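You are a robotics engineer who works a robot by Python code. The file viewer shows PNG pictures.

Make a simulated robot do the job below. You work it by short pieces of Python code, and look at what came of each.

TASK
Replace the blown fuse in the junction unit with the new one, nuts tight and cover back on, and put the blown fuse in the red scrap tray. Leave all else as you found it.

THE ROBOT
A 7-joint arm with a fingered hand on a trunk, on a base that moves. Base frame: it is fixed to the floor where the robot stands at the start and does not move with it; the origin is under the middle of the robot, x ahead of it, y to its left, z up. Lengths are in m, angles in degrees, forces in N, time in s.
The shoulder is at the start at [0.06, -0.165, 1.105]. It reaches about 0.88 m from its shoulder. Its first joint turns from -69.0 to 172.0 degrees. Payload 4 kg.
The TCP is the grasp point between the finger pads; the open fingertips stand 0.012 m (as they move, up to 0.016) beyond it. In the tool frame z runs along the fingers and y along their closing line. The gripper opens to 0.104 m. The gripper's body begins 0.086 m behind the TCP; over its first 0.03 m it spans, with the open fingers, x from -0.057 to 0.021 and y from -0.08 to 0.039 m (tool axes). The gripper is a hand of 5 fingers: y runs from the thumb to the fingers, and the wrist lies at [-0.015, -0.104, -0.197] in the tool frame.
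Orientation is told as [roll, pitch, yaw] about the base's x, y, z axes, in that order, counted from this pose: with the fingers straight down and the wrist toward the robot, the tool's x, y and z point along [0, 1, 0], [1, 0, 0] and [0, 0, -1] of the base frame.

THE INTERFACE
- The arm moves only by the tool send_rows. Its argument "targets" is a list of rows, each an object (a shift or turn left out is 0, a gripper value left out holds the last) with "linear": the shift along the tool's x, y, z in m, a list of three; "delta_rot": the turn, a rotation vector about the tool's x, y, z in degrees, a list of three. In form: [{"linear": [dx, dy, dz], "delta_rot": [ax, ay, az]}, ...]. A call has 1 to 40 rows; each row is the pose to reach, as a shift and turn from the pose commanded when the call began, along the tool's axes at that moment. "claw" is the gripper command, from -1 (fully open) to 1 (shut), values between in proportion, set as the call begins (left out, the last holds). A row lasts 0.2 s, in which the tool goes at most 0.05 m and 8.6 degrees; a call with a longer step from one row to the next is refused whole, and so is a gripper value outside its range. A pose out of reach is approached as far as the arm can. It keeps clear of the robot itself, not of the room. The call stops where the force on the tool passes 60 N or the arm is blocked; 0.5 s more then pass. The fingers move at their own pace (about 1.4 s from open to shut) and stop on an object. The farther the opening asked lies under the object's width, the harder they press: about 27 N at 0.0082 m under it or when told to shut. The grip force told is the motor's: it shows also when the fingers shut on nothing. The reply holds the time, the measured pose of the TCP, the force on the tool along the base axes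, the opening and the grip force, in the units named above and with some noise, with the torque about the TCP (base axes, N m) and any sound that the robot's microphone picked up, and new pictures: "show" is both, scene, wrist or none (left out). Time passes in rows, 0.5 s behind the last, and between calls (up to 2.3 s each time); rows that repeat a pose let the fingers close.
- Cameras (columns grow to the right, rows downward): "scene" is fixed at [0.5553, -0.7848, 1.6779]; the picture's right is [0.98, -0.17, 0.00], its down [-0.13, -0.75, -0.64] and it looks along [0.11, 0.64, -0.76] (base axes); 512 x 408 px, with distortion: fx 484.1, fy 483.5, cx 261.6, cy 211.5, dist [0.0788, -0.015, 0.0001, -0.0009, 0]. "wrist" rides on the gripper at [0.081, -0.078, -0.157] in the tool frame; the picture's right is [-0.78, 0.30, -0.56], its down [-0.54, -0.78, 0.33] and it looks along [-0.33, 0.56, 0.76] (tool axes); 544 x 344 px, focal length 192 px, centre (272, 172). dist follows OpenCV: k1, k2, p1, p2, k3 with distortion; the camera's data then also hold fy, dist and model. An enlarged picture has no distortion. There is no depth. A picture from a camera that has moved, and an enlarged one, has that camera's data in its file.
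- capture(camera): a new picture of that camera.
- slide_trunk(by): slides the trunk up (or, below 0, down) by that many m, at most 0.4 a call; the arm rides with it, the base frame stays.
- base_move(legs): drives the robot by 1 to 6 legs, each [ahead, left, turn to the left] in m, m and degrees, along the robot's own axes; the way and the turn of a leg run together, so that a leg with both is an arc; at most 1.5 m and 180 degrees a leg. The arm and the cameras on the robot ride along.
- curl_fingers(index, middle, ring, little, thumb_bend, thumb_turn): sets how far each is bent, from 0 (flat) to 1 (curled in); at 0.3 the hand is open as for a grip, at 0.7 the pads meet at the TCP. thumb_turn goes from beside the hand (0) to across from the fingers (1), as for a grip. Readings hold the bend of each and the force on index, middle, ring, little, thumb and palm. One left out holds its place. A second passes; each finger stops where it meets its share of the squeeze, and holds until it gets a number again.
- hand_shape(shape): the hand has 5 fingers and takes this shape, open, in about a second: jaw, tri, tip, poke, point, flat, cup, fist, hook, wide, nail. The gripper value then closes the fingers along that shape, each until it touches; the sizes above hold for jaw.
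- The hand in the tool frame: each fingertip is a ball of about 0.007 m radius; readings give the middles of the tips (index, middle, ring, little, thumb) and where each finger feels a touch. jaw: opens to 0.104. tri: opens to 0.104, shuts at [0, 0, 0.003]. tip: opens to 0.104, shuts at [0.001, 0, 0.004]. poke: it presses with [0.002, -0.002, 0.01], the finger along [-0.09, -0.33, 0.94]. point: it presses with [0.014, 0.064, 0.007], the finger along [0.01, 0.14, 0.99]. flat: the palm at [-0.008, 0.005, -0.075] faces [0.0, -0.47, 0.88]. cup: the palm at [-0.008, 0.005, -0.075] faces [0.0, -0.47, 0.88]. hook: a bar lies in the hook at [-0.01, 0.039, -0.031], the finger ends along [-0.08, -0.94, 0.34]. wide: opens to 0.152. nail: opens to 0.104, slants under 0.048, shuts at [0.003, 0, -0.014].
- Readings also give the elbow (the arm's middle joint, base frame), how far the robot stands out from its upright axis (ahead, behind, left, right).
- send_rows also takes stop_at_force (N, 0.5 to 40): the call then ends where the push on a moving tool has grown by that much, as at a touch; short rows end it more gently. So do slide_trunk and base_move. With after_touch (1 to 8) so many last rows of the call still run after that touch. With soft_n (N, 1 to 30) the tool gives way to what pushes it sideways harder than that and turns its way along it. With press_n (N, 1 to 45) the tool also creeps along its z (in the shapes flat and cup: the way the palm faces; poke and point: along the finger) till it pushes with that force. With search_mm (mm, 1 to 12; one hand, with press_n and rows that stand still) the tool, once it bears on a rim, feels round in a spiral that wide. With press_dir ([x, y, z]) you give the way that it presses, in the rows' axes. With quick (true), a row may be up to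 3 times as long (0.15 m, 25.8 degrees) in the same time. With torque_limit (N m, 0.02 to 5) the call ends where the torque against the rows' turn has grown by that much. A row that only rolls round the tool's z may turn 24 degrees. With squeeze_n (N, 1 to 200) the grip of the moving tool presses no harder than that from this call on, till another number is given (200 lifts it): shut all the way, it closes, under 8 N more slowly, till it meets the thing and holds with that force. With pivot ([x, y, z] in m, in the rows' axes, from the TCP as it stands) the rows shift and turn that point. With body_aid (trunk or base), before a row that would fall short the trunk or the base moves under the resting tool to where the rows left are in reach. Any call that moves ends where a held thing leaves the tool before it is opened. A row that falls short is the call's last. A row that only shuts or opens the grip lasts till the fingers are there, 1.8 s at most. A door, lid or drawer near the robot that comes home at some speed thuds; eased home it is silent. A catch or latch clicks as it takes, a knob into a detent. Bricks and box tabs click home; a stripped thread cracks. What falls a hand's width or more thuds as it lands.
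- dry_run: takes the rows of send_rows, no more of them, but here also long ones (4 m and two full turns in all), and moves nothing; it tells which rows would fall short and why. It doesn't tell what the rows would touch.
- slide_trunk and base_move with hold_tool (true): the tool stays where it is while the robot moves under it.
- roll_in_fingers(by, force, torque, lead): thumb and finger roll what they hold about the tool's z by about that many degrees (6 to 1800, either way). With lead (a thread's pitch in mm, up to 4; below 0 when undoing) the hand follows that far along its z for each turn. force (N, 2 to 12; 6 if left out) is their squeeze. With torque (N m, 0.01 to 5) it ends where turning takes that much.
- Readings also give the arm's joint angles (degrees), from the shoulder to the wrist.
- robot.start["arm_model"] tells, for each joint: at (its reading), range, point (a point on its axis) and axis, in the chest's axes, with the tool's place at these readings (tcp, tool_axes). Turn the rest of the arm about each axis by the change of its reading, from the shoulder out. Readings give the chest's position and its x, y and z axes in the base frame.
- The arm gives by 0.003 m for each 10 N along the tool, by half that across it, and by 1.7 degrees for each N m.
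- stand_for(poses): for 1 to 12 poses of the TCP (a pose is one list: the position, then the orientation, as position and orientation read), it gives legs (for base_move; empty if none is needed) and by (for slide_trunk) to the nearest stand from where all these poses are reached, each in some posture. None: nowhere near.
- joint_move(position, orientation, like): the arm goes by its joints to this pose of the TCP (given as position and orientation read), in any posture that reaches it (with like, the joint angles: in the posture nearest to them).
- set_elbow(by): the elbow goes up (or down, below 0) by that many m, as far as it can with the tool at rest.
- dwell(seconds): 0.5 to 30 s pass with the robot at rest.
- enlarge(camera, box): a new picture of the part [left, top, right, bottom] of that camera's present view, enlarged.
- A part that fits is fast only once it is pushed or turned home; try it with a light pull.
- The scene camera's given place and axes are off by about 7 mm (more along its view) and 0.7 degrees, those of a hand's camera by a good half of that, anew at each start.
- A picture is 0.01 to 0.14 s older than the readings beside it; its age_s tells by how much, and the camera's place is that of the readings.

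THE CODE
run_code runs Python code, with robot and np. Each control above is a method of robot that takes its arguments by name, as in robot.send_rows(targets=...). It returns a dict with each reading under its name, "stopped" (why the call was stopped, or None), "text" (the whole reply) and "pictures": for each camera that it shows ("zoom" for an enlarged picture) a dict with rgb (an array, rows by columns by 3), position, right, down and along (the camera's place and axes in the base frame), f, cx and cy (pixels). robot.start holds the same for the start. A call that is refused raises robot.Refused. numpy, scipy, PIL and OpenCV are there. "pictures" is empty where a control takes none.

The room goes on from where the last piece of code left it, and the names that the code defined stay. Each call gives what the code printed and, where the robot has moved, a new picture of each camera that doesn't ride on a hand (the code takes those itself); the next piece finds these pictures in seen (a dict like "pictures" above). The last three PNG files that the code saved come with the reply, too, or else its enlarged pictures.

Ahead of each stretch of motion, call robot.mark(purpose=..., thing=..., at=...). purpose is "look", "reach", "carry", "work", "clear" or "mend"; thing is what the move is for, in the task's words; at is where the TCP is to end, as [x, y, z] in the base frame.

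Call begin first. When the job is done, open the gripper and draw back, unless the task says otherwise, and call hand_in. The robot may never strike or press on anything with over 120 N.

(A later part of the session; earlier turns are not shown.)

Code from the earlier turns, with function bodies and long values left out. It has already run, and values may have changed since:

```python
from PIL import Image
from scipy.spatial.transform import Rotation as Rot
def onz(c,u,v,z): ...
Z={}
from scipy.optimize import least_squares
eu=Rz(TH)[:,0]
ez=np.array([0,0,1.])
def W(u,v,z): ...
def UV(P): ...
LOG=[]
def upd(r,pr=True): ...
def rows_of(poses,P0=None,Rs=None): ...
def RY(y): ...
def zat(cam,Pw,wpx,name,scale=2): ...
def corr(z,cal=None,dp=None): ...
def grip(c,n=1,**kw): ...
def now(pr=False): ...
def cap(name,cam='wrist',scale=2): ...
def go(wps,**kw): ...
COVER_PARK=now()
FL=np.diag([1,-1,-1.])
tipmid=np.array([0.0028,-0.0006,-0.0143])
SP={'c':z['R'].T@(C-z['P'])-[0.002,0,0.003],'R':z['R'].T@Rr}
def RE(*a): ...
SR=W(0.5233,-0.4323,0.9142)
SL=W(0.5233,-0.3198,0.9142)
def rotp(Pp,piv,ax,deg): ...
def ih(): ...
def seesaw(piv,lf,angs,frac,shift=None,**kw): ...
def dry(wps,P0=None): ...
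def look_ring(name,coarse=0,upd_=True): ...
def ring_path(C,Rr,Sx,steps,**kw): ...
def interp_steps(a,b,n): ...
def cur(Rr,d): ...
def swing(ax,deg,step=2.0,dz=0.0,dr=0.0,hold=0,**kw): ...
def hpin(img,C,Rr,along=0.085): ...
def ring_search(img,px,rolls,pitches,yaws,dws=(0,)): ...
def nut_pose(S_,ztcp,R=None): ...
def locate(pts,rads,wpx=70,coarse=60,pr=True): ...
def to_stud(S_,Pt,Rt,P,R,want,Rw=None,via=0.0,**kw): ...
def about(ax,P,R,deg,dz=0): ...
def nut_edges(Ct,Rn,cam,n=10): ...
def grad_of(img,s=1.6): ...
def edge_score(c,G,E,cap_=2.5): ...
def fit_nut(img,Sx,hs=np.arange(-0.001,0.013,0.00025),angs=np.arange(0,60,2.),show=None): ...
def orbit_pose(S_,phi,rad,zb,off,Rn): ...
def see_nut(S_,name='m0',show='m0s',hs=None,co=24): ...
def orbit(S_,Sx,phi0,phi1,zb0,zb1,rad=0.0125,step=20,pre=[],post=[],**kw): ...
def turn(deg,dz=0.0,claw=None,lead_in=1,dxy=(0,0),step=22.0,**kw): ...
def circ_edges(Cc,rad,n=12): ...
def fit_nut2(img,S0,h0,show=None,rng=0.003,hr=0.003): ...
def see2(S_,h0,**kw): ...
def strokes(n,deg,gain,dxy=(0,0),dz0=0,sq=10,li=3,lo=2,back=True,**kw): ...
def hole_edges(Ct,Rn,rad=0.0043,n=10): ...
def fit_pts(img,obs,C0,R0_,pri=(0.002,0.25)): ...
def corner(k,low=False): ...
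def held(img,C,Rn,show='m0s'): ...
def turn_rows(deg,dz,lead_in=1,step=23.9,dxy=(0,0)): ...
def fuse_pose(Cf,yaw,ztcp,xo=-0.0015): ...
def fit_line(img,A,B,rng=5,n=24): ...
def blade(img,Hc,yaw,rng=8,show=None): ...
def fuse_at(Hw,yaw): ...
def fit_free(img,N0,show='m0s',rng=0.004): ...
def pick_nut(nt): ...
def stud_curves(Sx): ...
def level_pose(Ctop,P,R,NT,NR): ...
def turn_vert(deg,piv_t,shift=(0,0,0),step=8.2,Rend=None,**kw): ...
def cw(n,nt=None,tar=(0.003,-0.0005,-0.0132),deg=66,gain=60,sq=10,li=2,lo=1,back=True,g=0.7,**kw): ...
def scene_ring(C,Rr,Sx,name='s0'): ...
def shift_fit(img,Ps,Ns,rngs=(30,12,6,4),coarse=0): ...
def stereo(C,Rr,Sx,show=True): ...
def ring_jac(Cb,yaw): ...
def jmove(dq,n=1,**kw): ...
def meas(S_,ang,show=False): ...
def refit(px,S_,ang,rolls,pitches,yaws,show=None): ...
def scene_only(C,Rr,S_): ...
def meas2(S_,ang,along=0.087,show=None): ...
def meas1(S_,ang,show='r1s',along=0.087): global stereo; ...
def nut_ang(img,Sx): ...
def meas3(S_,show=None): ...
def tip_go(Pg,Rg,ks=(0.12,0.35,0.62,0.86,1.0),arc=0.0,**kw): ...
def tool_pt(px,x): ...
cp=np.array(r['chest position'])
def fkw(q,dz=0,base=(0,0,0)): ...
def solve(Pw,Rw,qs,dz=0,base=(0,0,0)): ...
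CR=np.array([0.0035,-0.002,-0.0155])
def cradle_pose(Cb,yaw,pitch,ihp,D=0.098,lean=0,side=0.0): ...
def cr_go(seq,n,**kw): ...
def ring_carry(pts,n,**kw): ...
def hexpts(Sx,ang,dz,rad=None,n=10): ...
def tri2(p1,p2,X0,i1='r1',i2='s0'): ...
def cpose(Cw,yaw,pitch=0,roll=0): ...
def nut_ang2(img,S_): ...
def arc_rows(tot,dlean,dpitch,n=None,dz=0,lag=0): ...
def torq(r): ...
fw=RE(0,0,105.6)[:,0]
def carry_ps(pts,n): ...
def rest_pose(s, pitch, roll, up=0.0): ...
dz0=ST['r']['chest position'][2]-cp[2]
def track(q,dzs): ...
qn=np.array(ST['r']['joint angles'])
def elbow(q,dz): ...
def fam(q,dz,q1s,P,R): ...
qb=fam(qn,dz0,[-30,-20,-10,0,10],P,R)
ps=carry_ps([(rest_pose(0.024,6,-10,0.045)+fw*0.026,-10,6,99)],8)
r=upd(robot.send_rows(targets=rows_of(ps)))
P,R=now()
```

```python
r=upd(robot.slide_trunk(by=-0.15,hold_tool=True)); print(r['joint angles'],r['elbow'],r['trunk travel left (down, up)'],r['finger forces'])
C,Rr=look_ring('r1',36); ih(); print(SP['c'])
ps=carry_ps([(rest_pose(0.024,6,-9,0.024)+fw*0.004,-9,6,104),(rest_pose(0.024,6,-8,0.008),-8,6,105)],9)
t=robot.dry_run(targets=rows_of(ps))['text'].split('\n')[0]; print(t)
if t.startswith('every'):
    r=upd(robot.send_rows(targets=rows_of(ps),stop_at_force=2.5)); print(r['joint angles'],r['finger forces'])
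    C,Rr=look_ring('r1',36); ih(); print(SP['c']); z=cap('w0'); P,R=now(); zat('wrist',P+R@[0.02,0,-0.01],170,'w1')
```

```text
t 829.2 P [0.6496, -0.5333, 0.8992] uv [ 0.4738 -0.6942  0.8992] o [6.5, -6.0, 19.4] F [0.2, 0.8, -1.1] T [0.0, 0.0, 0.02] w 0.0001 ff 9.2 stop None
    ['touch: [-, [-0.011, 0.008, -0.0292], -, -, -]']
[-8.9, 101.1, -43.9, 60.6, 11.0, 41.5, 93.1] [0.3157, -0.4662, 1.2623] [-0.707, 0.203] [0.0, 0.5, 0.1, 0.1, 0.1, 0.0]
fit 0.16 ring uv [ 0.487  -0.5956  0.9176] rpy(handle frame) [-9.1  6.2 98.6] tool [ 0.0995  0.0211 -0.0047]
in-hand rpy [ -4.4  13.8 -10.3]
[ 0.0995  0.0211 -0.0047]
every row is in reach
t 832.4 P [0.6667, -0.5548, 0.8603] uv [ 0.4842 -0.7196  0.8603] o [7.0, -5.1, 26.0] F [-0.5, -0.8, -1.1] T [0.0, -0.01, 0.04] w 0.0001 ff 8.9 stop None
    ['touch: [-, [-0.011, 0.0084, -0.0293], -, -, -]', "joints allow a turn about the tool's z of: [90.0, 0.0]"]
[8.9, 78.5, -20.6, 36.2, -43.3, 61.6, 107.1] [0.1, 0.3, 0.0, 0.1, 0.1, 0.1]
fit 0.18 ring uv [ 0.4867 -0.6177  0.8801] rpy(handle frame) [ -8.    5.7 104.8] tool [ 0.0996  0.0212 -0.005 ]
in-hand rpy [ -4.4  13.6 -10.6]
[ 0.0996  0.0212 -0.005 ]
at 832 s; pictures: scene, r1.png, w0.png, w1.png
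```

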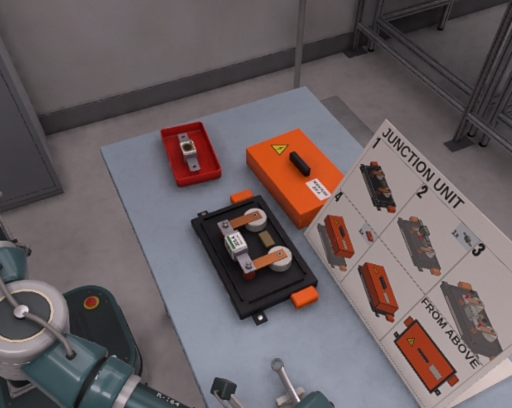

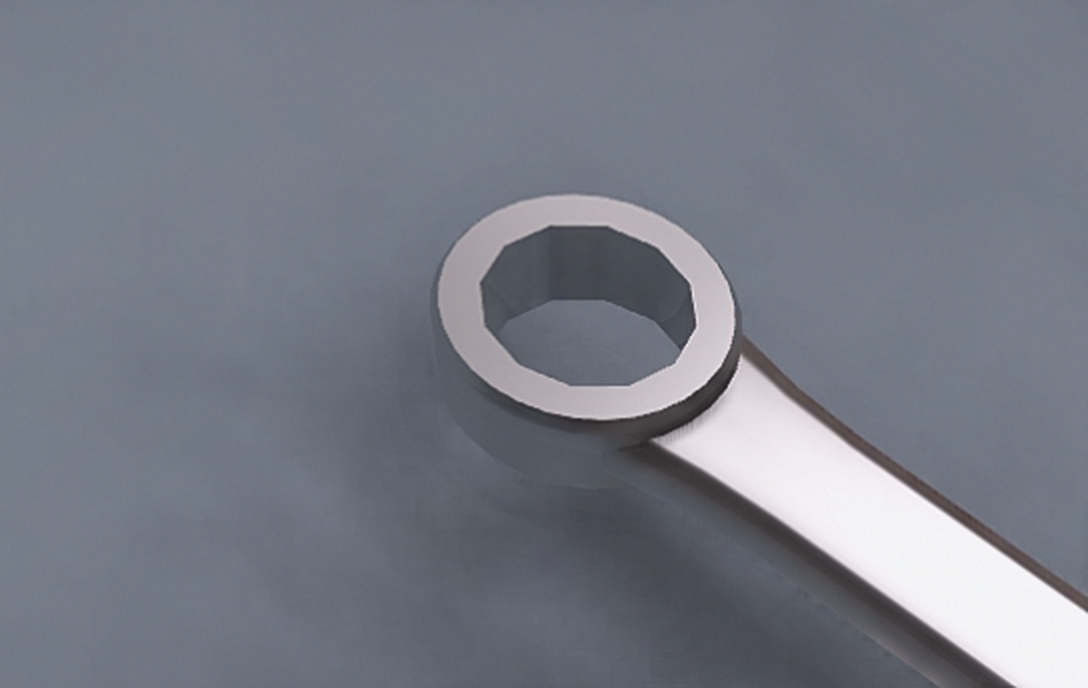

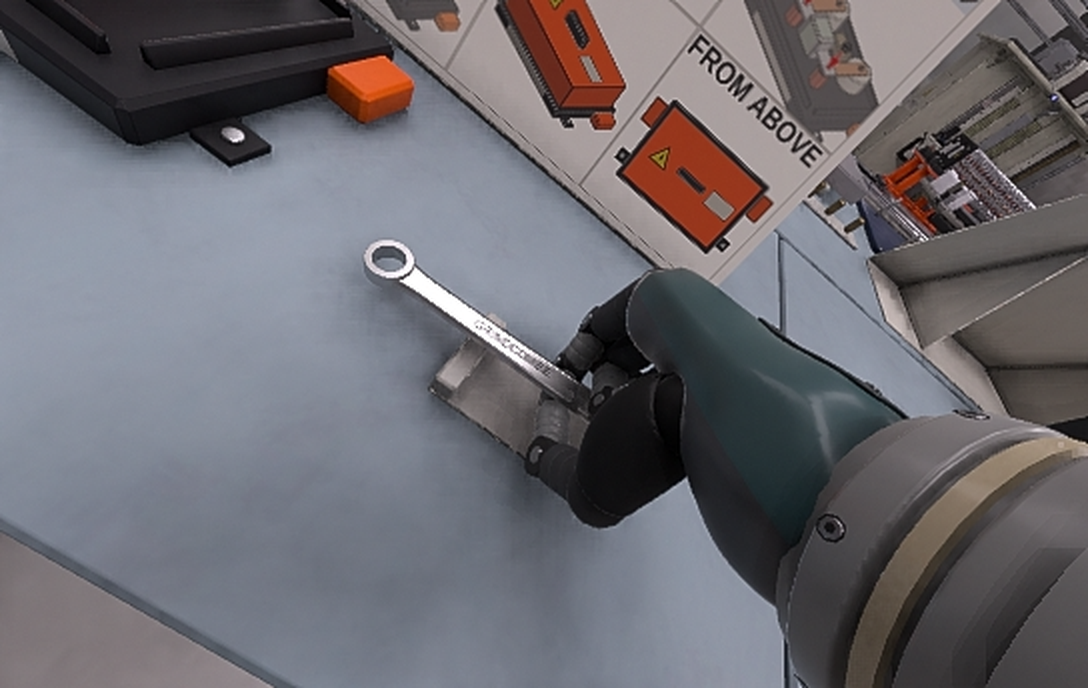

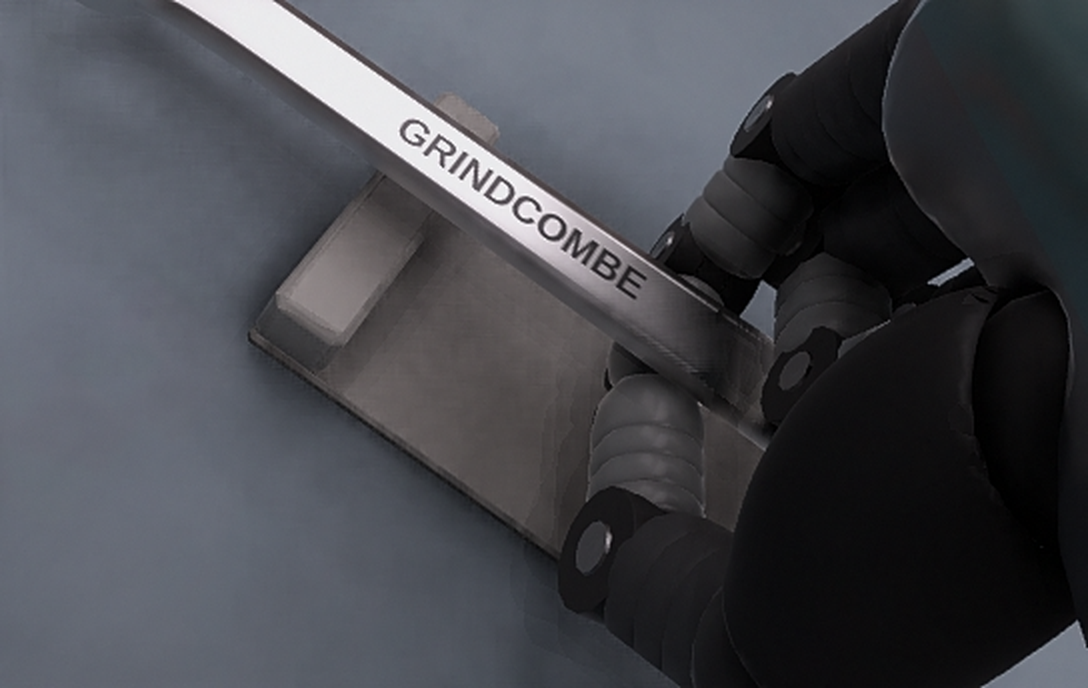

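```python
seen_=set()
for l in LOG:
    if l.get('shape')=='nail' and max(l['finger forces'])<0.3:
        k=round(l['gripper_width'],3)
        if k not in seen_: seen_.add(k); print(l['clock'],l['gripper_width'],l['fingertips'][0],l['fingertips'][4],l['bend'])
print(tipmid)
# rest corners in this picture
c=corr(Z['w1'])
for nm,p,zz in (('bar L front',(275,300),0.8675),('bar L back',(335,340),0.8675),('bar R front',(450,92),0.8675),('bar R back',(497,128),0.8675),('plate corner',(248,335),0.8505)):
    print(nm,UV(onz(c,p,zz)) if onz.__code__.co_argcount==3 else None)
```

```text
70.4 0.0988 [0.0009, 0.0583, 0.0032] [0.0016, -0.0566, 0.0027] [0.31, 0.92, 0.97, 0.97, 0.31, 0.97]
72.5 0.0266 [0.0017, 0.0195, -0.0144] [0.0029, -0.021, -0.015] [0.71, 0.93, 0.95, 0.96, 0.5, 1.0]
73.9 0.0258 [0.0017, 0.0195, -0.0144] [0.0029, -0.021, -0.015] [0.71, 0.93, 0.95, 0.96, 0.5, 1.0]
86.9 0.0 [0.004, 0.0057, -0.0131] [0.0016, -0.0063, -0.0153] [0.76, 0.93, 0.95, 0.96, 0.51, 1.0]
152.1 0.0255 [0.0016, 0.0203, -0.0142] [0.002, -0.0211, -0.0146] [0.71, 0.93, 0.97, 0.98, 0.5, 1.0]
217.9 0.0913 [-0.0003, 0.0584, 0.0023] [0.0002, -0.0583, 0.0018] [0.32, 0.93, 0.95, 0.96, 0.35, 0.98]
229.1 0.0201 [0.002, 0.0175, -0.0137] [0.0031, -0.018, -0.0142] [0.72, 0.93, 0.96, 0.97, 0.5, 1.0]
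232.8 0.0217 [0.0032, 0.0178, -0.0146] [0.0021, -0.0187, -0.0142] [0.72, 0.93, 0.96, 0.97, 0.5, 1.0]
240.0 0.0213 [0.002, 0.0185, -0.0133] [0.0025, -0.0193, -0.0152] [0.72, 0.93, 0.95, 0.96, 0.5, 1.0]
327.7 0.0194 [0.0026, 0.0172, -0.0132] [0.0033, -0.0183, -0.0156] [0.72, 0.93, 0.95, 0.96, 0.5, 1.0]
340.7 0.0231 [0.0029, 0.0199, -0.0139] [0.0024, -0.0182, -0.0152] [0.71, 0.93, 0.95, 0.96, 0.5, 1.0]
451.4 0.0599 [0.0002, 0.0364, -0.0042] [0.0002, -0.0381, -0.0055] [0.5, 0.93, 0.95, 0.96, 0.38, 1.0]
484.0 0.0949 [0.0, 0.0549, 0.0033] [-0.0003, -0.0588, 0.0023] [0.32, 0.92, 0.95, 0.96, 0.34, 0.97]
486.0 0.0244 [0.0029, 0.0176, -0.0135] [0.002, -0.0213, -0.0161] [0.72, 0.93, 0.95, 0.96, 0.5, 1.0]
[ 0.0028 -0.0006 -0.0143]
bar L front None
bar L back None
bar R front None
bar R back None
plate corner None
at 832 s; pictures: none, as the robot has not moved
```

```python
c=corr(Z['w1'])
for nm,p,zz in (('bar L front',(275,300),0.8675),('bar L back',(335,340),0.8675),('bar R front',(450,92),0.8675),('bar R back',(497,128),0.8675)):
    print(nm,UV(onz(c,*p,zz)))
P,R=now(); V0=P+R@CR; e0=Rot.from_matrix(R@FL.T).as_euler('xyz',degrees=True); ps=[]
for k in (0.15,0.35,0.55,0.72,0.87,1.0):
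    Rk=RE(e0[0]+2*k,e0[1]-1.5*k,e0[2])@FL; ps.append((V0-ez*0.0115*k-eu*0.001*k-Rk@CR,Rk))
print(robot.dry_run(targets=rows_of(ps))['text'].split('\n')[0])
r=upd(robot.send_rows(targets=rows_of(ps),stop_at_force=1.8)); print(r['joint angles'],r['finger forces'],r['fingertips'])
C,Rr=look_ring('r1',36); ih(); P,R=now(); zat('wrist',P+R@[0.02,0,-0.01],170,'w1')
```

```text
bar L front [ 0.46   -0.6657  0.8675]
bar L back [ 0.4604 -0.6754  0.8675]
bar R front [ 0.5085 -0.6661  0.8675]
bar R back [ 0.5085 -0.6756  0.8675]
every row is in reach
t 834.0 P [0.6673, -0.5555, 0.8474] uv [ 0.4846 -0.7205  0.8474] o [8.5, -3.1, 25.9] F [0.2, -0.5, -1.2] T [0.0, -0.01, 0.01] w 0.0001 ff 8.8 stop None
    ["joints allow a turn about the tool's z of: [80.0, 0.0]"]
[19.2, 74.9, -24.5, 29.5, -50.8, 66.3, 107.4] [0.1, 0.1, 0.0, 0.1, 0.0, 0.1] [[0.0038, 0.0017, -0.014], [-0.0095, -0.0031, -0.0594], [-0.025, -0.0043, -0.0648], [-0.0366, -0.0067, -0.0697], [0.0027, -0.0075, -0.0144]]
fit 0.14 ring uv [ 0.487  -0.6199  0.8706] rpy(handle frame) [ -6.6   3.5 105. ] tool [ 0.1     0.0218 -0.0074]
in-hand rpy [ -5.2  12.3 -10.8]
at 834 s; pictures: scene, r1.png, w1.png
```

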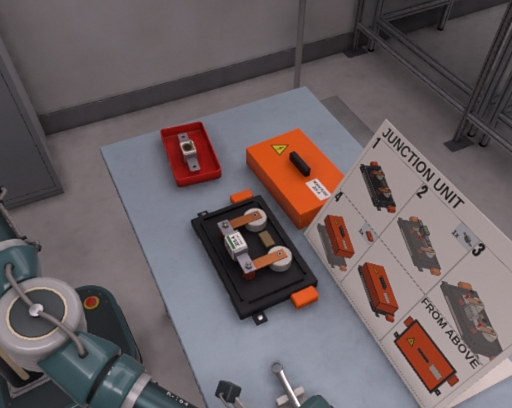

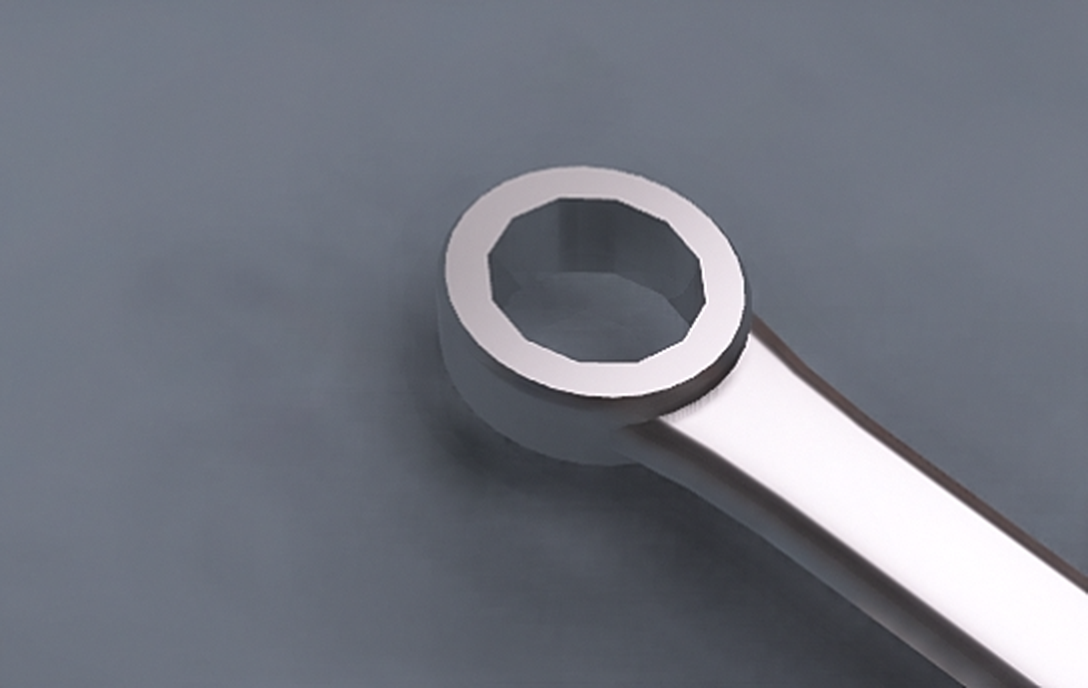

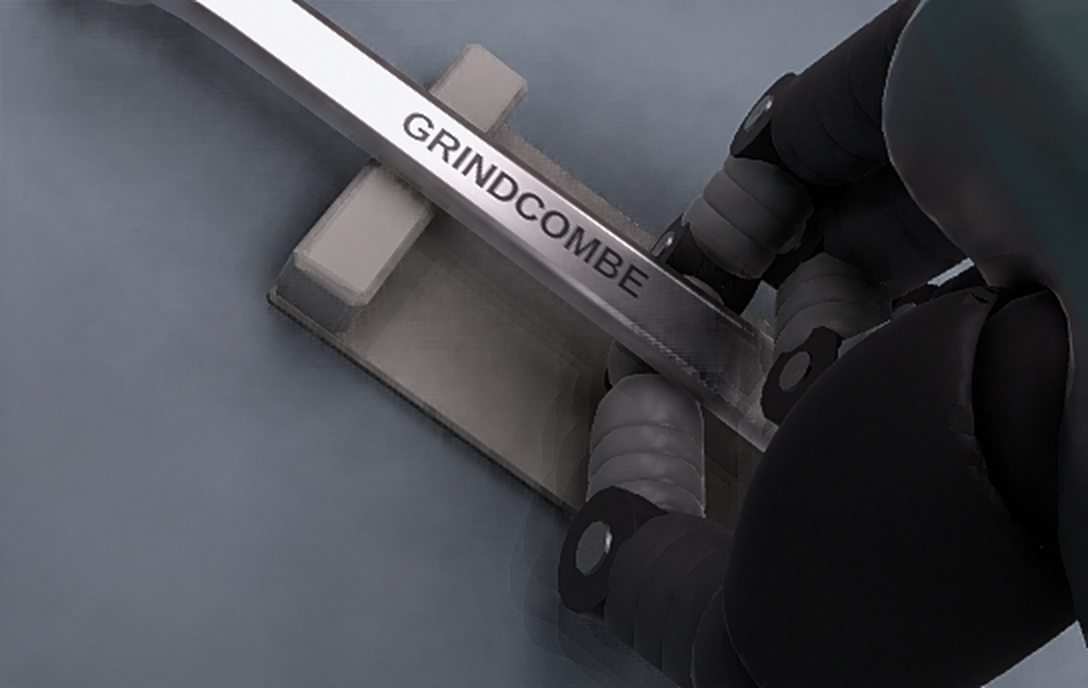

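```python
P,R=now()
r=upd(robot.send_rows(targets=rows_of([(P-ez*z_,R) for z_ in (0.0012,0.0024,0.0034)]),stop_at_force=1.8)); print(r['finger forces'])
C,Rr=look_ring('r1',36)
robot.mark(purpose='clear',thing='spanner',at=[float(x) for x in now()[0]+ez*0.06])
r=grip(0.3); print(r['finger forces'],r['fingertips'])
C,Rr=look_ring('r1',36); ih(); P,R=now(); zat('wrist',P+R@[0.02,0,-0.01],170,'w1')
```

```text
t 835.3 P [0.6654, -0.5558, 0.8468] uv [ 0.4827 -0.7202  0.8468] o [8.5, -3.1, 25.9] F [-0.2, 0.1, -0.5] T [-0.04, 0.0, 0.0] w 0.0001 ff 9.2 stop stopped in row 3: the force on the tool changed by as much as was asked; the commanded pose now lies on the row's line, as far along as the tool got
    ["joints allow a turn about the tool's z of: [80.0, 0.0]", "stopped in row 3: the force on the tool changed by as much as was asked; the commanded pose now lies on the row's line, as far along as the tool got"]
[0.0, 0.1, 0.0, 0.0, 0.0, 0.1]
fit 0.15 ring uv [ 0.4861 -0.6197  0.8717] rpy(handle frame) [ -6.    1.6 105. ] tool [ 0.1004  0.0222 -0.0105]
t 836.6 P [0.6655, -0.5571, 0.8489] uv [ 0.4824 -0.7215  0.8489] o [8.4, -3.3, 26.0] F [-1.1, -0.6, 4.4] T [-0.03, -0.03, -0.04] w 0.0387 ff 0.0 stop None
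    ['mean force: [-0.15, -0.01, 1.45]', 'touch: [-, [-0.0106, 0.0052, -0.0241], -, -, -]', "joints allow a turn about the tool's z of: [80.0, 0.0]"]
[0.0, 4.2, 0.0, 0.0, 0.0, 0.0] [[0.002, 0.0246, -0.0136], [-0.0089, -0.0047, -0.0477], [-0.025, -0.0067, -0.0547], [-0.0358, -0.0087, -0.0621], [0.0018, -0.0273, -0.0149]]
fit 0.08 ring uv [ 0.4892 -0.6197  0.8744] rpy(handle frame) [ -0.2   0.3 105.8] tool [ 0.1006  0.0252 -0.0087]
in-hand rpy [ 1.6  9.1 -9.9]
at 837 s; pictures: scene, r1.png, w1.png
```

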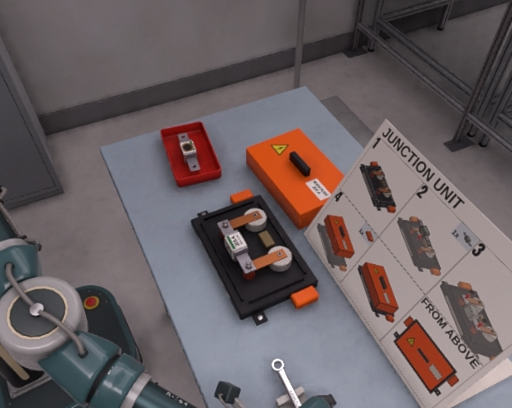

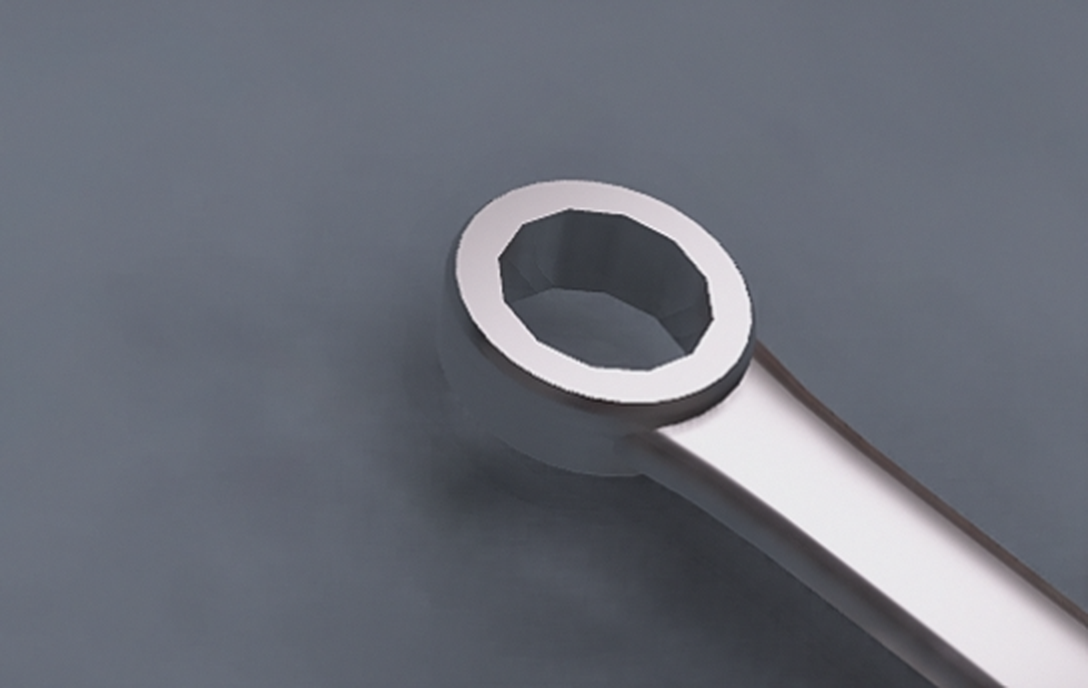

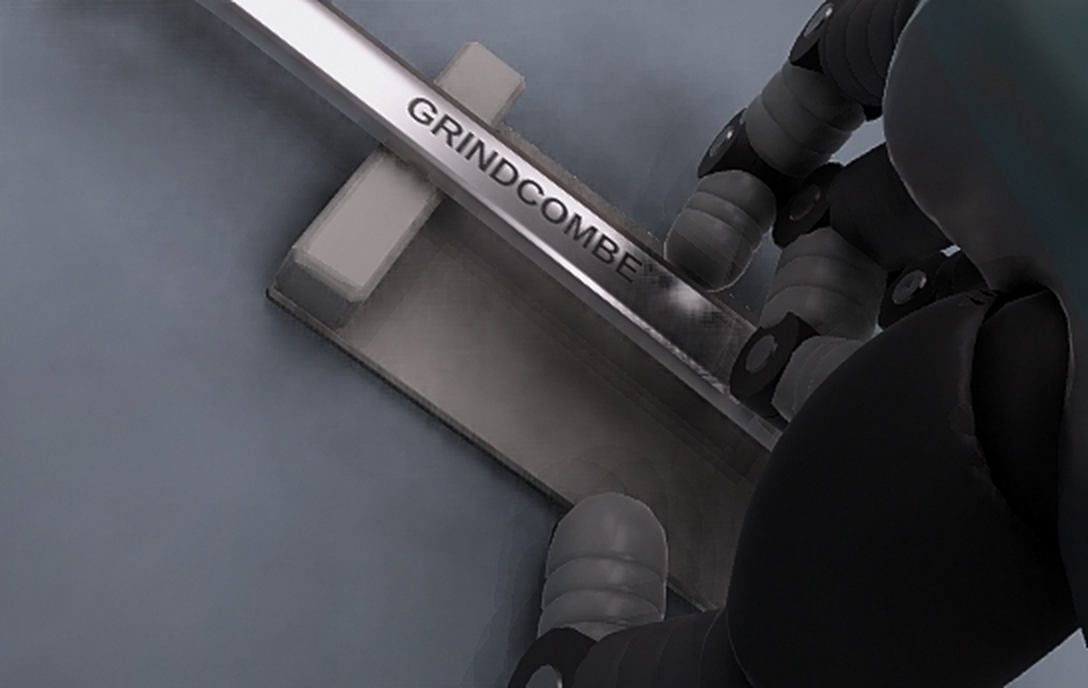

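```python
P,R=now()
Pp,Rp=COVER_PARK
wps=[(P+ez*0.03+eu*0.002,R),(W(0.50,-0.62,0.965),RY(22)),(W(0.59,-0.36,0.995),RY(22)),(W(0.70,-0.25,0.985),Rp),(Pp+ez*0.05,Rp)]
dry(wps)
```

```text
5 every row is in reach
fingertips at the last pose, as now bent (base frame): [[0.8, -0.005, 0.979], [0.776, -0.027, 1.013], [0.781, -0.043, 1.02], [0.784, -0.053, 1.027], [0.752, -0.026, 0.98]]
at 837 s; pictures: scene
```

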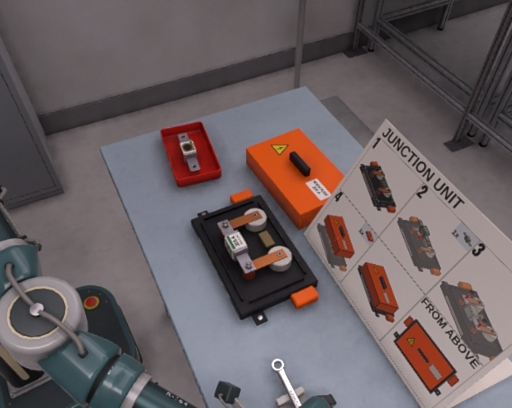

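```python
zat('scene',SL-[0,0,0.005],24,'sL'); aL,_=nut_ang2('sL',SL)
zat('scene',SR-[0,0,0.005],24,'sR'); aR,_=nut_ang2('sR',SR)
a=Image.fromarray(Z['sL']['rgb']).resize((640,512)); b=Image.fromarray(Z['sR']['rgb']).resize((640,512)); im=Image.new('RGB',(1280,512)); im.paste(a,(0,0)); im.paste(b,(640,0))
zat('scene',W(0.556,-0.377,0.88),170,'sU'); zat('scene',W(0.741,-0.24,0.9),150,'sC'); im.save('nuts.png')
```

```text
nut corners 25.0 (score 14.4)
nut corners 26.0 (score 15.4)
at 837 s; pictures: sU.png, sC.png, nuts.png
```

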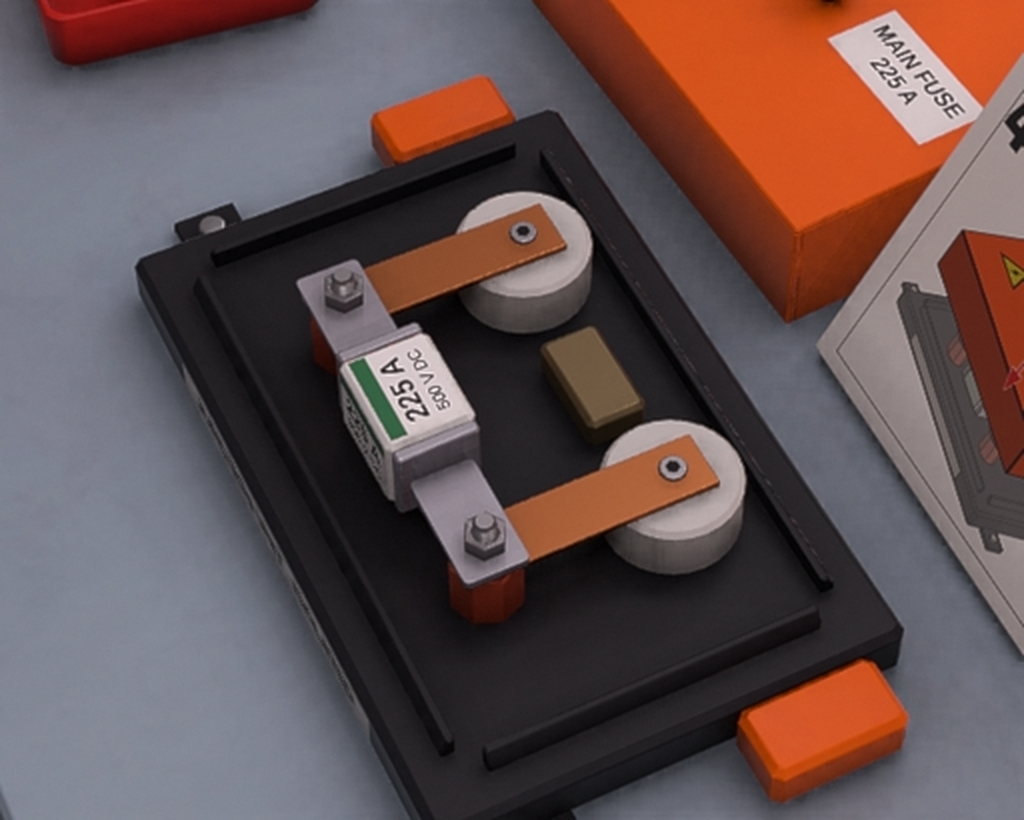

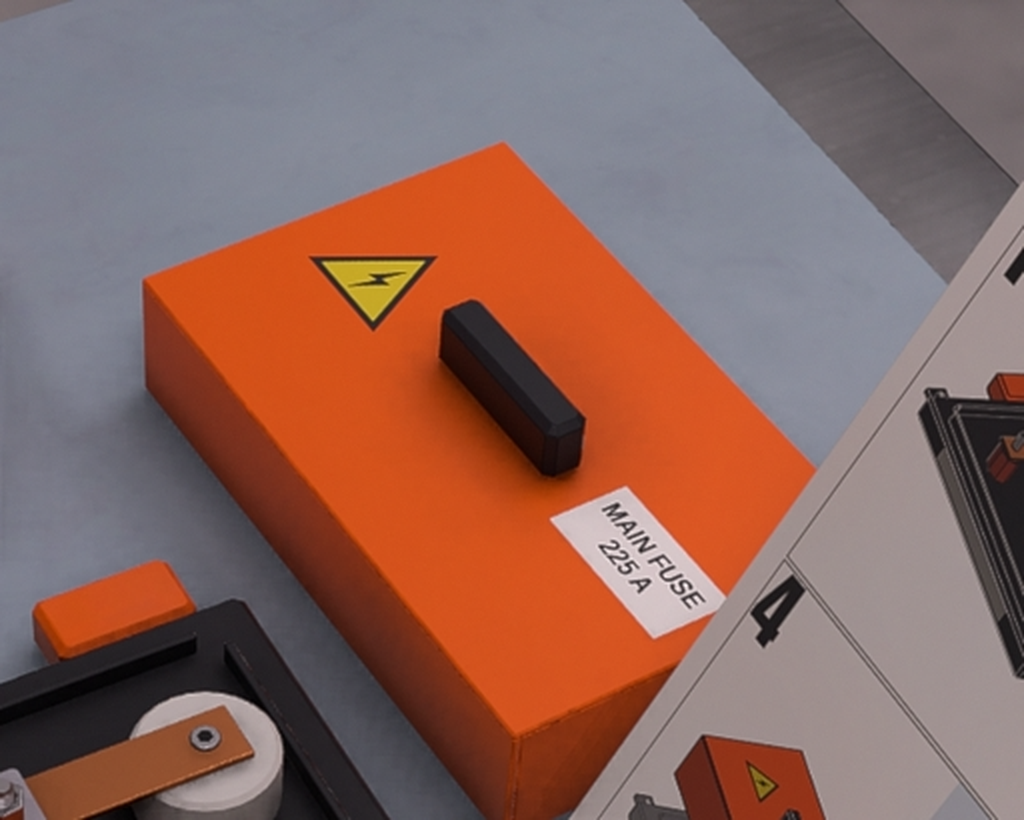

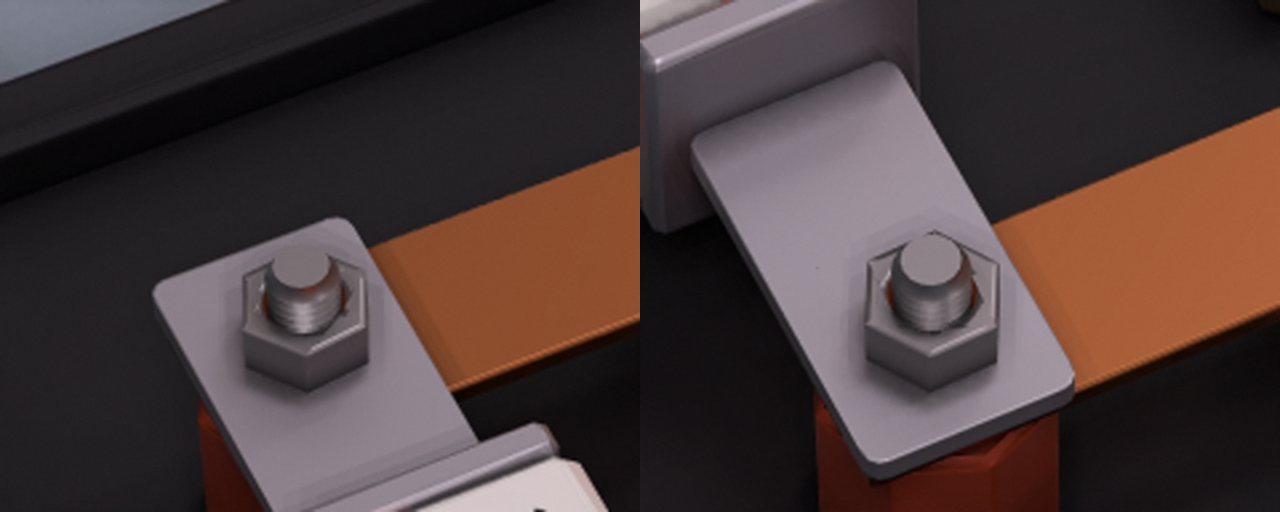

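```python
for i,l in enumerate(LOG):
    if 55<l['clock']<260:
        P_=np.array(l['position']); F=np.array(l.get('mean force',l['wrist_force'])); uv=UV(P_)
        Sn=SR if np.linalg.norm((P_-SR)[:2]-0)<np.linalg.norm((P_-SL)[:2]) else SL
        tq=lambda Sn:-(np.cross(P_-Sn,F)[2]+l['torque'][2])
        ex={k:v for k,v in l.items() if k not in ('stopped','clock','position','orientation','wrist_force','torque','gripper_width','finger_force','shape','bend','finger forces','fingertips','joint angles','elbow','trunk travel left (down, up)','robot x, y, heading','stands out','chest position','chest axes','touch','mean force') and not k.startswith('joints') and not k.startswith('stopped in')}
        print(i,l['clock'],uv.round(3),round(l['orientation'][2]+90),'w',l['gripper_width'],'tqR %.2f tqL %.2f'%(tq(SR),tq(SL)),(l['stopped'] or '')[:40],str(ex)[:150] if ex else '')
```

```text
27 55.6 [ 0.481 -0.725  0.894] 112 w 0.0343 tqR -0.04 tqL -0.04  
28 56.5 [ 0.481 -0.724  0.894] 112 w 0.0972 tqR -0.00 tqL 0.00  
29 63.9 [ 0.481 -0.727  0.874] 111 w 0.0231 tqR -0.10 tqL -0.13  
30 65.0 [ 0.48  -0.727  0.872] 111 w 0.0221 tqR -0.16 tqL -0.22  
31 66.1 [ 0.48  -0.727  0.873] 111 w 0.0105 tqR -0.06 tqL -0.07  
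32 67.4 [ 0.481 -0.728  0.88 ] 111 w 0.0112 tqR -0.11 tqL -0.14  
33 68.4 [ 0.48  -0.729  0.883] 111 w 0.0 tqR -0.08 tqL -0.11  
34 69.5 [ 0.48  -0.728  0.884] 108 w 0.0 tqR -0.13 tqL -0.16 stopped in row 3: the held thing left th 
35 70.4 [ 0.479 -0.728  0.884] 108 w 0.0988 tqR -0.08 tqL -0.10  
36 72.5 [ 0.48  -0.728  0.884] 108 w 0.0266 tqR 0.01 tqL 0.02  
37 73.9 [ 0.481 -0.732  0.862] 107 w 0.0258 tqR 0.08 tqL 0.11  
38 75.6 [ 0.481 -0.732  0.862] 107 w 0.0075 tqR 0.02 tqL 0.02  
39 76.8 [ 0.481 -0.732  0.87 ] 107 w 0.0071 tqR 0.01 tqL 0.02  
40 78.3 [ 0.481 -0.732  0.869] 107 w 0.0071 tqR 0.05 tqL 0.07  
41 82.0 [ 0.489 -0.512  0.917] 85 w 0.0062 tqR -0.02 tqL -0.09  
42 84.0 [ 0.49  -0.514  0.914] 77 w 0.006 tqR -0.06 tqL -0.14  
43 85.1 [ 0.491 -0.513  0.907] 78 w 0.0059 tqR -0.09 tqL -0.16  
44 86.9 [ 0.491 -0.511  0.902] 79 w 0.0 tqR 0.04 tqL 0.01 stopped in row 6: the held thing left th 
45 89.4 [ 0.498 -0.51   0.873] 88 w 0.0264 tqR -0.06 tqL -0.10  
46 90.1 [ 0.499 -0.508  0.871] 88 w 0.0264 tqR 0.07 tqL 0.17  
47 91.8 [ 0.499 -0.508  0.871] 88 w 0.0071 tqR -0.04 tqL -0.01  
48 93.8 [ 0.491 -0.51   0.888] 84 w 0.007 tqR -0.01 tqL -0.04  
49 94.8 [ 0.491 -0.512  0.892] 82 w 0.007 tqR -0.01 tqL 0.00  
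50 96.1 [ 0.49  -0.512  0.897] 82 w 0.0072 tqR 0.06 tqL 0.08  
51 98.0 [ 0.505 -0.516  0.897] 91 w 0.0056 tqR 0.08 tqL 0.26  
52 99.5 [ 0.526 -0.519  0.897] 105 w 0.0057 tqR 0.11 tqL 0.21  
53 101.4 [ 0.524 -0.519  0.911] 106 w 0.0049 tqR -0.03 tqL -0.08 stopped in row 7: the force on the tool  
54 103.1 [ 0.525 -0.517  0.902] 108 w 0.005 tqR 0.06 tqL 0.07  
55 105.2 [ 0.525 -0.515  0.886] 108 w 0.0047 tqR -0.03 tqL -0.09 stopped in row 6: the force on the tool  
56 106.2 [ 0.525 -0.516  0.887] 106 w 0.0041 tqR -0.00 tqL 0.01  
57 108.1 [ 0.525 -0.517  0.919] 106 w 0.0037 tqR 0.08 tqL 0.13  
58 110.2 [ 0.524 -0.515  0.918] 106 w 0.0037 tqR -0.05 tqL -0.21  
59 112.1 [ 0.526 -0.515  0.924] 105 w 0.004 tqR 0.07 tqL 0.10  
60 113.2 [ 0.526 -0.514  0.93 ] 106 w 0.0037 tqR -0.06 tqL -0.12  
61 114.2 [ 0.526 -0.514  0.934] 105 w 0.0037 tqR -0.07 tqL -0.09  
62 115.6 [ 0.514 -0.51   0.926] 101 w 0.0036 tqR 0.06 tqL 0.11  
63 118.4 [ 0.442 -0.328  0.905] 24 w 0.0036 tqR -0.00 tqL 0.04  
64 120.4 [ 0.441 -0.327  0.896] 21 w 0.0001 tqR -0.07 tqL -0.02 stopped in row 6: the held thing left th 
65 122.0 [ 0.442 -0.312  0.871] 14 w 0.026 tqR -0.15 tqL -0.05  
66 123.5 [ 0.442 -0.312  0.871] 14 w 0.0077 tqR -0.02 tqL -0.00  
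67 125.1 [ 0.439 -0.33   0.894] 23 w 0.0074 tqR -0.35 tqL -0.04  
68 126.0 [ 0.438 -0.331  0.897] 23 w 0.006 tqR 0.02 tqL 0.01  
69 126.8 [ 0.437 -0.336  0.896] 26 w 0.006 tqR 0.04 tqL 0.05  
70 128.6 [ 0.442 -0.349  0.899] 35 w 0.0059 tqR 0.38 tqL 0.01 stopped in row 6: the force on the tool  
71 129.9 [ 0.448 -0.366  0.897] 48 w 0.0059 tqR -0.08 tqL 0.01  
72 131.0 [ 0.449 -0.364  0.901] 47 w 0.0057 tqR -0.17 tqL -0.03  
73 132.2 [ 0.449 -0.366  0.906] 47 w 0.0057 tqR 0.23 tqL 0.07  
74 133.8 [ 0.449 -0.364  0.918] 47 w 0.0004 tqR -0.41 tqL 0.01  
75 134.5 [ 0.453 -0.364  0.926] 47 w 0.0 tqR -0.03 tqL -0.05 stopped in row 2: the held thing left th 
76 135.9 [ 0.448 -0.363  0.909] 46 w 0.0264 tqR -0.11 tqL 0.07  
77 137.3 [ 0.45  -0.362  0.886] 46 w 0.0264 tqR -0.09 tqL -0.00  
78 139.4 [ 0.45  -0.362  0.886] 46 w 0.0067 tqR -0.02 tqL 0.01  
79 141.5 [ 0.448 -0.363  0.911] 46 w 0.005 tqR -0.00 tqL -0.03 stopped in row 8: the force on the tool  
80 143.7 [ 0.448 -0.364  0.913] 46 w 0.0047 tqR -0.11 tqL -0.01  
81 146.2 [ 0.454 -0.358  0.882] 46 w 0.0051 tqR -0.64 tqL 0.03  
82 148.6 [ 0.447 -0.364  0.919] 46 w 0.0023 tqR 0.04 tqL 0.04  
83 150.6 [ 0.444 -0.34   0.874] 40 w 0.0018 tqR 0.25 tqL 0.05  
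84 152.1 [ 0.444 -0.34   0.874] 40 w 0.0255 tqR 0.09 tqL 0.06  
85 153.6 [ 0.445 -0.339  0.87 ] 29 w 0.0258 tqR -0.03 tqL -0.01  
86 154.9 [ 0.444 -0.339  0.87 ] 29 w 0.0091 tqR -0.02 tqL 0.01  
87 156.6 [ 0.44  -0.347  0.915] 33 w 0.0062 tqR -0.00 tqL 0.05  
88 158.0 [ 0.444 -0.352  0.918] 36 w 0.0052 tqR -0.06 tqL 0.03  
89 161.4 [ 0.492 -0.73   0.867] 104 w 0.0051 tqR -0.10 tqL -0.13  
90 165.4 [ 0.488 -0.729  0.86 ] 102 w 0.0061 tqR 0.25 tqL 0.35  
91 167.0 [ 0.487 -0.729  0.859] 102 w 0.026 tqR -0.08 tqL -0.11  
92 169.8 [ 0.522 -0.431  0.917] 106 w 0.026 tqR 0.00 tqL -0.01  
93 171.6 [ 0.524 -0.435  0.896] 106 w 0.026 tqR -0.02 tqL -0.05  
94 185.1 [ 0.527 -0.43   0.904] 192 w 0.0023 tqR 0.03 tqL -0.03 the grip shut on nothing {'fingers rolled': -63.0, 'strokes': 2}
95 188.2 [ 0.524 -0.436  0.913] 106 w 0.0253 tqR -0.00 tqL -0.04  
96 189.2 [ 0.542 -0.434  0.927] 107 w 0.0253 tqR -0.02 tqL -0.06  
97 190.8 [ 0.542 -0.434  0.927] 107 w 0.0 tqR 0.03 tqL 0.08  
98 194.7 [ 0.518 -0.448  0.916] 106 w 0.0 tqR 0.02 tqL 0.02  
99 199.2 [ 0.524 -0.447  0.914] 106 w 0.0 tqR 0.03 tqL 0.12  
100 203.2 [ 0.522 -0.446  0.914] 106 w 0.0 tqR -0.00 tqL -0.00 stopped in row 17: the force on the tool 
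101 205.5 [ 0.525 -0.433  0.93 ] 44 w 0.0 tqR -0.02 tqL -0.08  
102 206.4 [ 0.525 -0.433  0.93 ] 44 w 0.0952 tqR 0.04 tqL 0.10  
103 208.8 [ 0.525 -0.433  0.93 ] 44 w 0.0226 tqR 0.01 tqL 0.00  
104 210.6 [ 0.524 -0.434  0.914] 44 w 0.0229 tqR 0.04 tqL 0.07 stopped in row 5: the force on the tool  
105 212.0 [ 0.524 -0.433  0.916] 44 w 0.0043 tqR 0.02 tqL 0.05  
106 214.1 [ 0.524 -0.43   0.917] 104 w 0.0018 tqR -0.03 tqL 0.03  
107 217.0 [ 0.524 -0.432  0.927] 104 w 0.0316 tqR -0.02 tqL -0.04  
108 217.9 [ 0.524 -0.432  0.927] 104 w 0.0913 tqR -0.01 tqL -0.04  
109 220.5 [ 0.522 -0.433  0.905] 41 w 0.022 tqR -0.03 tqL 0.09  
110 222.6 [ 0.523 -0.434  0.896] 65 w 0.022 tqR -0.04 tqL -0.06  
111 223.3 [ 0.523 -0.435  0.896] 65 w 0.0159 tqR 0.03 tqL -0.18  
112 226.1 [ 0.527 -0.434  0.894] 145 w 0.0113 tqR -0.00 tqL 0.08  
113 227.6 [ 0.527 -0.433  0.894] 145 w 0.0227 tqR 0.00 tqL 0.05  
114 229.1 [ 0.522 -0.434  0.896] 64 w 0.0201 tqR 0.02 tqL 0.00  
115 231.1 [ 0.529 -0.433  0.895] 154 w 0.0093 tqR 0.04 tqL 0.15  
116 232.8 [ 0.524 -0.433  0.895] 64 w 0.0217 tqR 0.02 tqL 0.03  
117 234.7 [ 0.527 -0.434  0.895] 154 w 0.0088 tqR 0.00 tqL 0.06  
118 236.4 [ 0.524 -0.435  0.894] 64 w 0.0218 tqR 0.01 tqL -0.01  
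119 238.3 [ 0.528 -0.433  0.896] 155 w 0.0085 tqR 0.03 tqL 0.05  
120 240.0 [ 0.524 -0.434  0.896] 64 w 0.0213 tqR -0.00 tqL 0.02  
121 241.9 [ 0.527 -0.433  0.897] 154 w 0.0087 tqR 0.02 tqL -0.10  
122 243.6 [ 0.523 -0.434  0.898] 64 w 0.0217 tqR 0.02 tqL -0.01  
123 245.1 [ 0.522 -0.435  0.897] 64 w 0.0217 tqR 0.01 tqL -0.00  
124 247.1 [ 0.527 -0.434  0.897] 168 w 0.0086 tqR 0.22 tqL -0.21  
125 249.2 [ 0.524 -0.433  0.898] 64 w 0.0209 tqR -0.01 tqL 0.00  
126 251.1 [ 0.528 -0.434  0.898] 168 w 0.0072 tqR 0.22 tqL -0.07  
127 252.9 [ 0.524 -0.435  0.895] 64 w 0.0222 tqR -0.02 tqL -0.02  
128 254.7 [ 0.528 -0.432  0.898] 168 w 0.0079 tqR 0.20 tqL -0.20  
129 256.4 [ 0.523 -0.434  0.897] 64 w 0.0203 tqR 0.00 tqL 0.09  
130 258.2 [ 0.529 -0.433  0.899] 168 w 0.0075 tqR 0.11 tqL -0.18  
131 259.9 [ 0.521 -0.434  0.9  ] 64 w 0.0211 tqR -0.02 tqL -0.01
at 837 s; pictures: none, as the robot has not moved
```

```python
P,R=now(); Pp,Rp=COVER_PARK
robot.mark(purpose='clear',thing='spanner',at=[float(x) for x in P+ez*0.035])
r=go([(P+ez*0.035+eu*0.001,R)],vmax=0.012,nmin=4)
z=cap('w0')
robot.mark(purpose='reach',thing='cover',at=[float(x) for x in Pp])
r=go([(W(0.495,-0.64,0.955),RY(23)),(W(0.59,-0.36,0.99),RY(22.5)),(W(0.70,-0.255,0.98),Rp),(Pp+ez*0.055,Rp)],vmax=0.04,claw=0.0)
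r=upd(robot.hand_shape(shape='jaw')); print(r['joint angles'],r['elbow'],r['trunk travel left (down, up)'])
z=cap('w1'); zat('scene',W(0.49,-0.68,0.86),110,'s1')
```

```text
t 838.1 P [0.6678, -0.554, 0.8818] uv [ 0.4855 -0.7192  0.8818] o [8.6, -3.1, 25.9] F [0.7, 1.4, 0.3] T [0.02, 0.01, 0.02] w 0.0366 ff 0.0 stop None
    ["joints allow a turn about the tool's z of: [80.0, 0.0]"]
    err mm [ 2.4  2.  -2.9] q [14.0, 79.9, -23.3, 35.8, -46.8, 65.2, 111.1]
    settled err mm [ 0.9  1.2 -2.3] [-0.08  0.12  0.05]
t 843.7 P [0.7777, -0.019, 0.9744] uv [ 0.7411 -0.2365  0.9744] o [0.2, 0.2, 22.7] F [0.0, 0.1, 0.5] T [-0.01, 0.01, 0.0] w 0.0525 ff 0.1 stop None
    ["joints allow a turn about the tool's z of: [40.0, -10.0]"]
    err mm [-2.8  1.1 -2.1] q [-58.6, 143.9, 30.7, 85.1, 92.0, -26.1, 47.5]
    settled err mm [-2.8  1.2 -1.4] [-0.12  0.24  0.11]
t 844.6 P [0.7775, -0.0188, 0.9742] uv [ 0.741  -0.2363  0.9742] o [0.2, 0.3, 22.7] F [0.8, -0.1, 0.7] T [-0.03, -0.05, 0.0] w 0.0944 ff 0.0 stop None
[-58.7, 143.9, 30.7, 85.2, 92.0, -26.1, 47.4] [0.479, -0.2553, 1.3388] [-0.701, 0.209]
at 845 s; pictures: scene, w0.png, w1.png, s1.png
```

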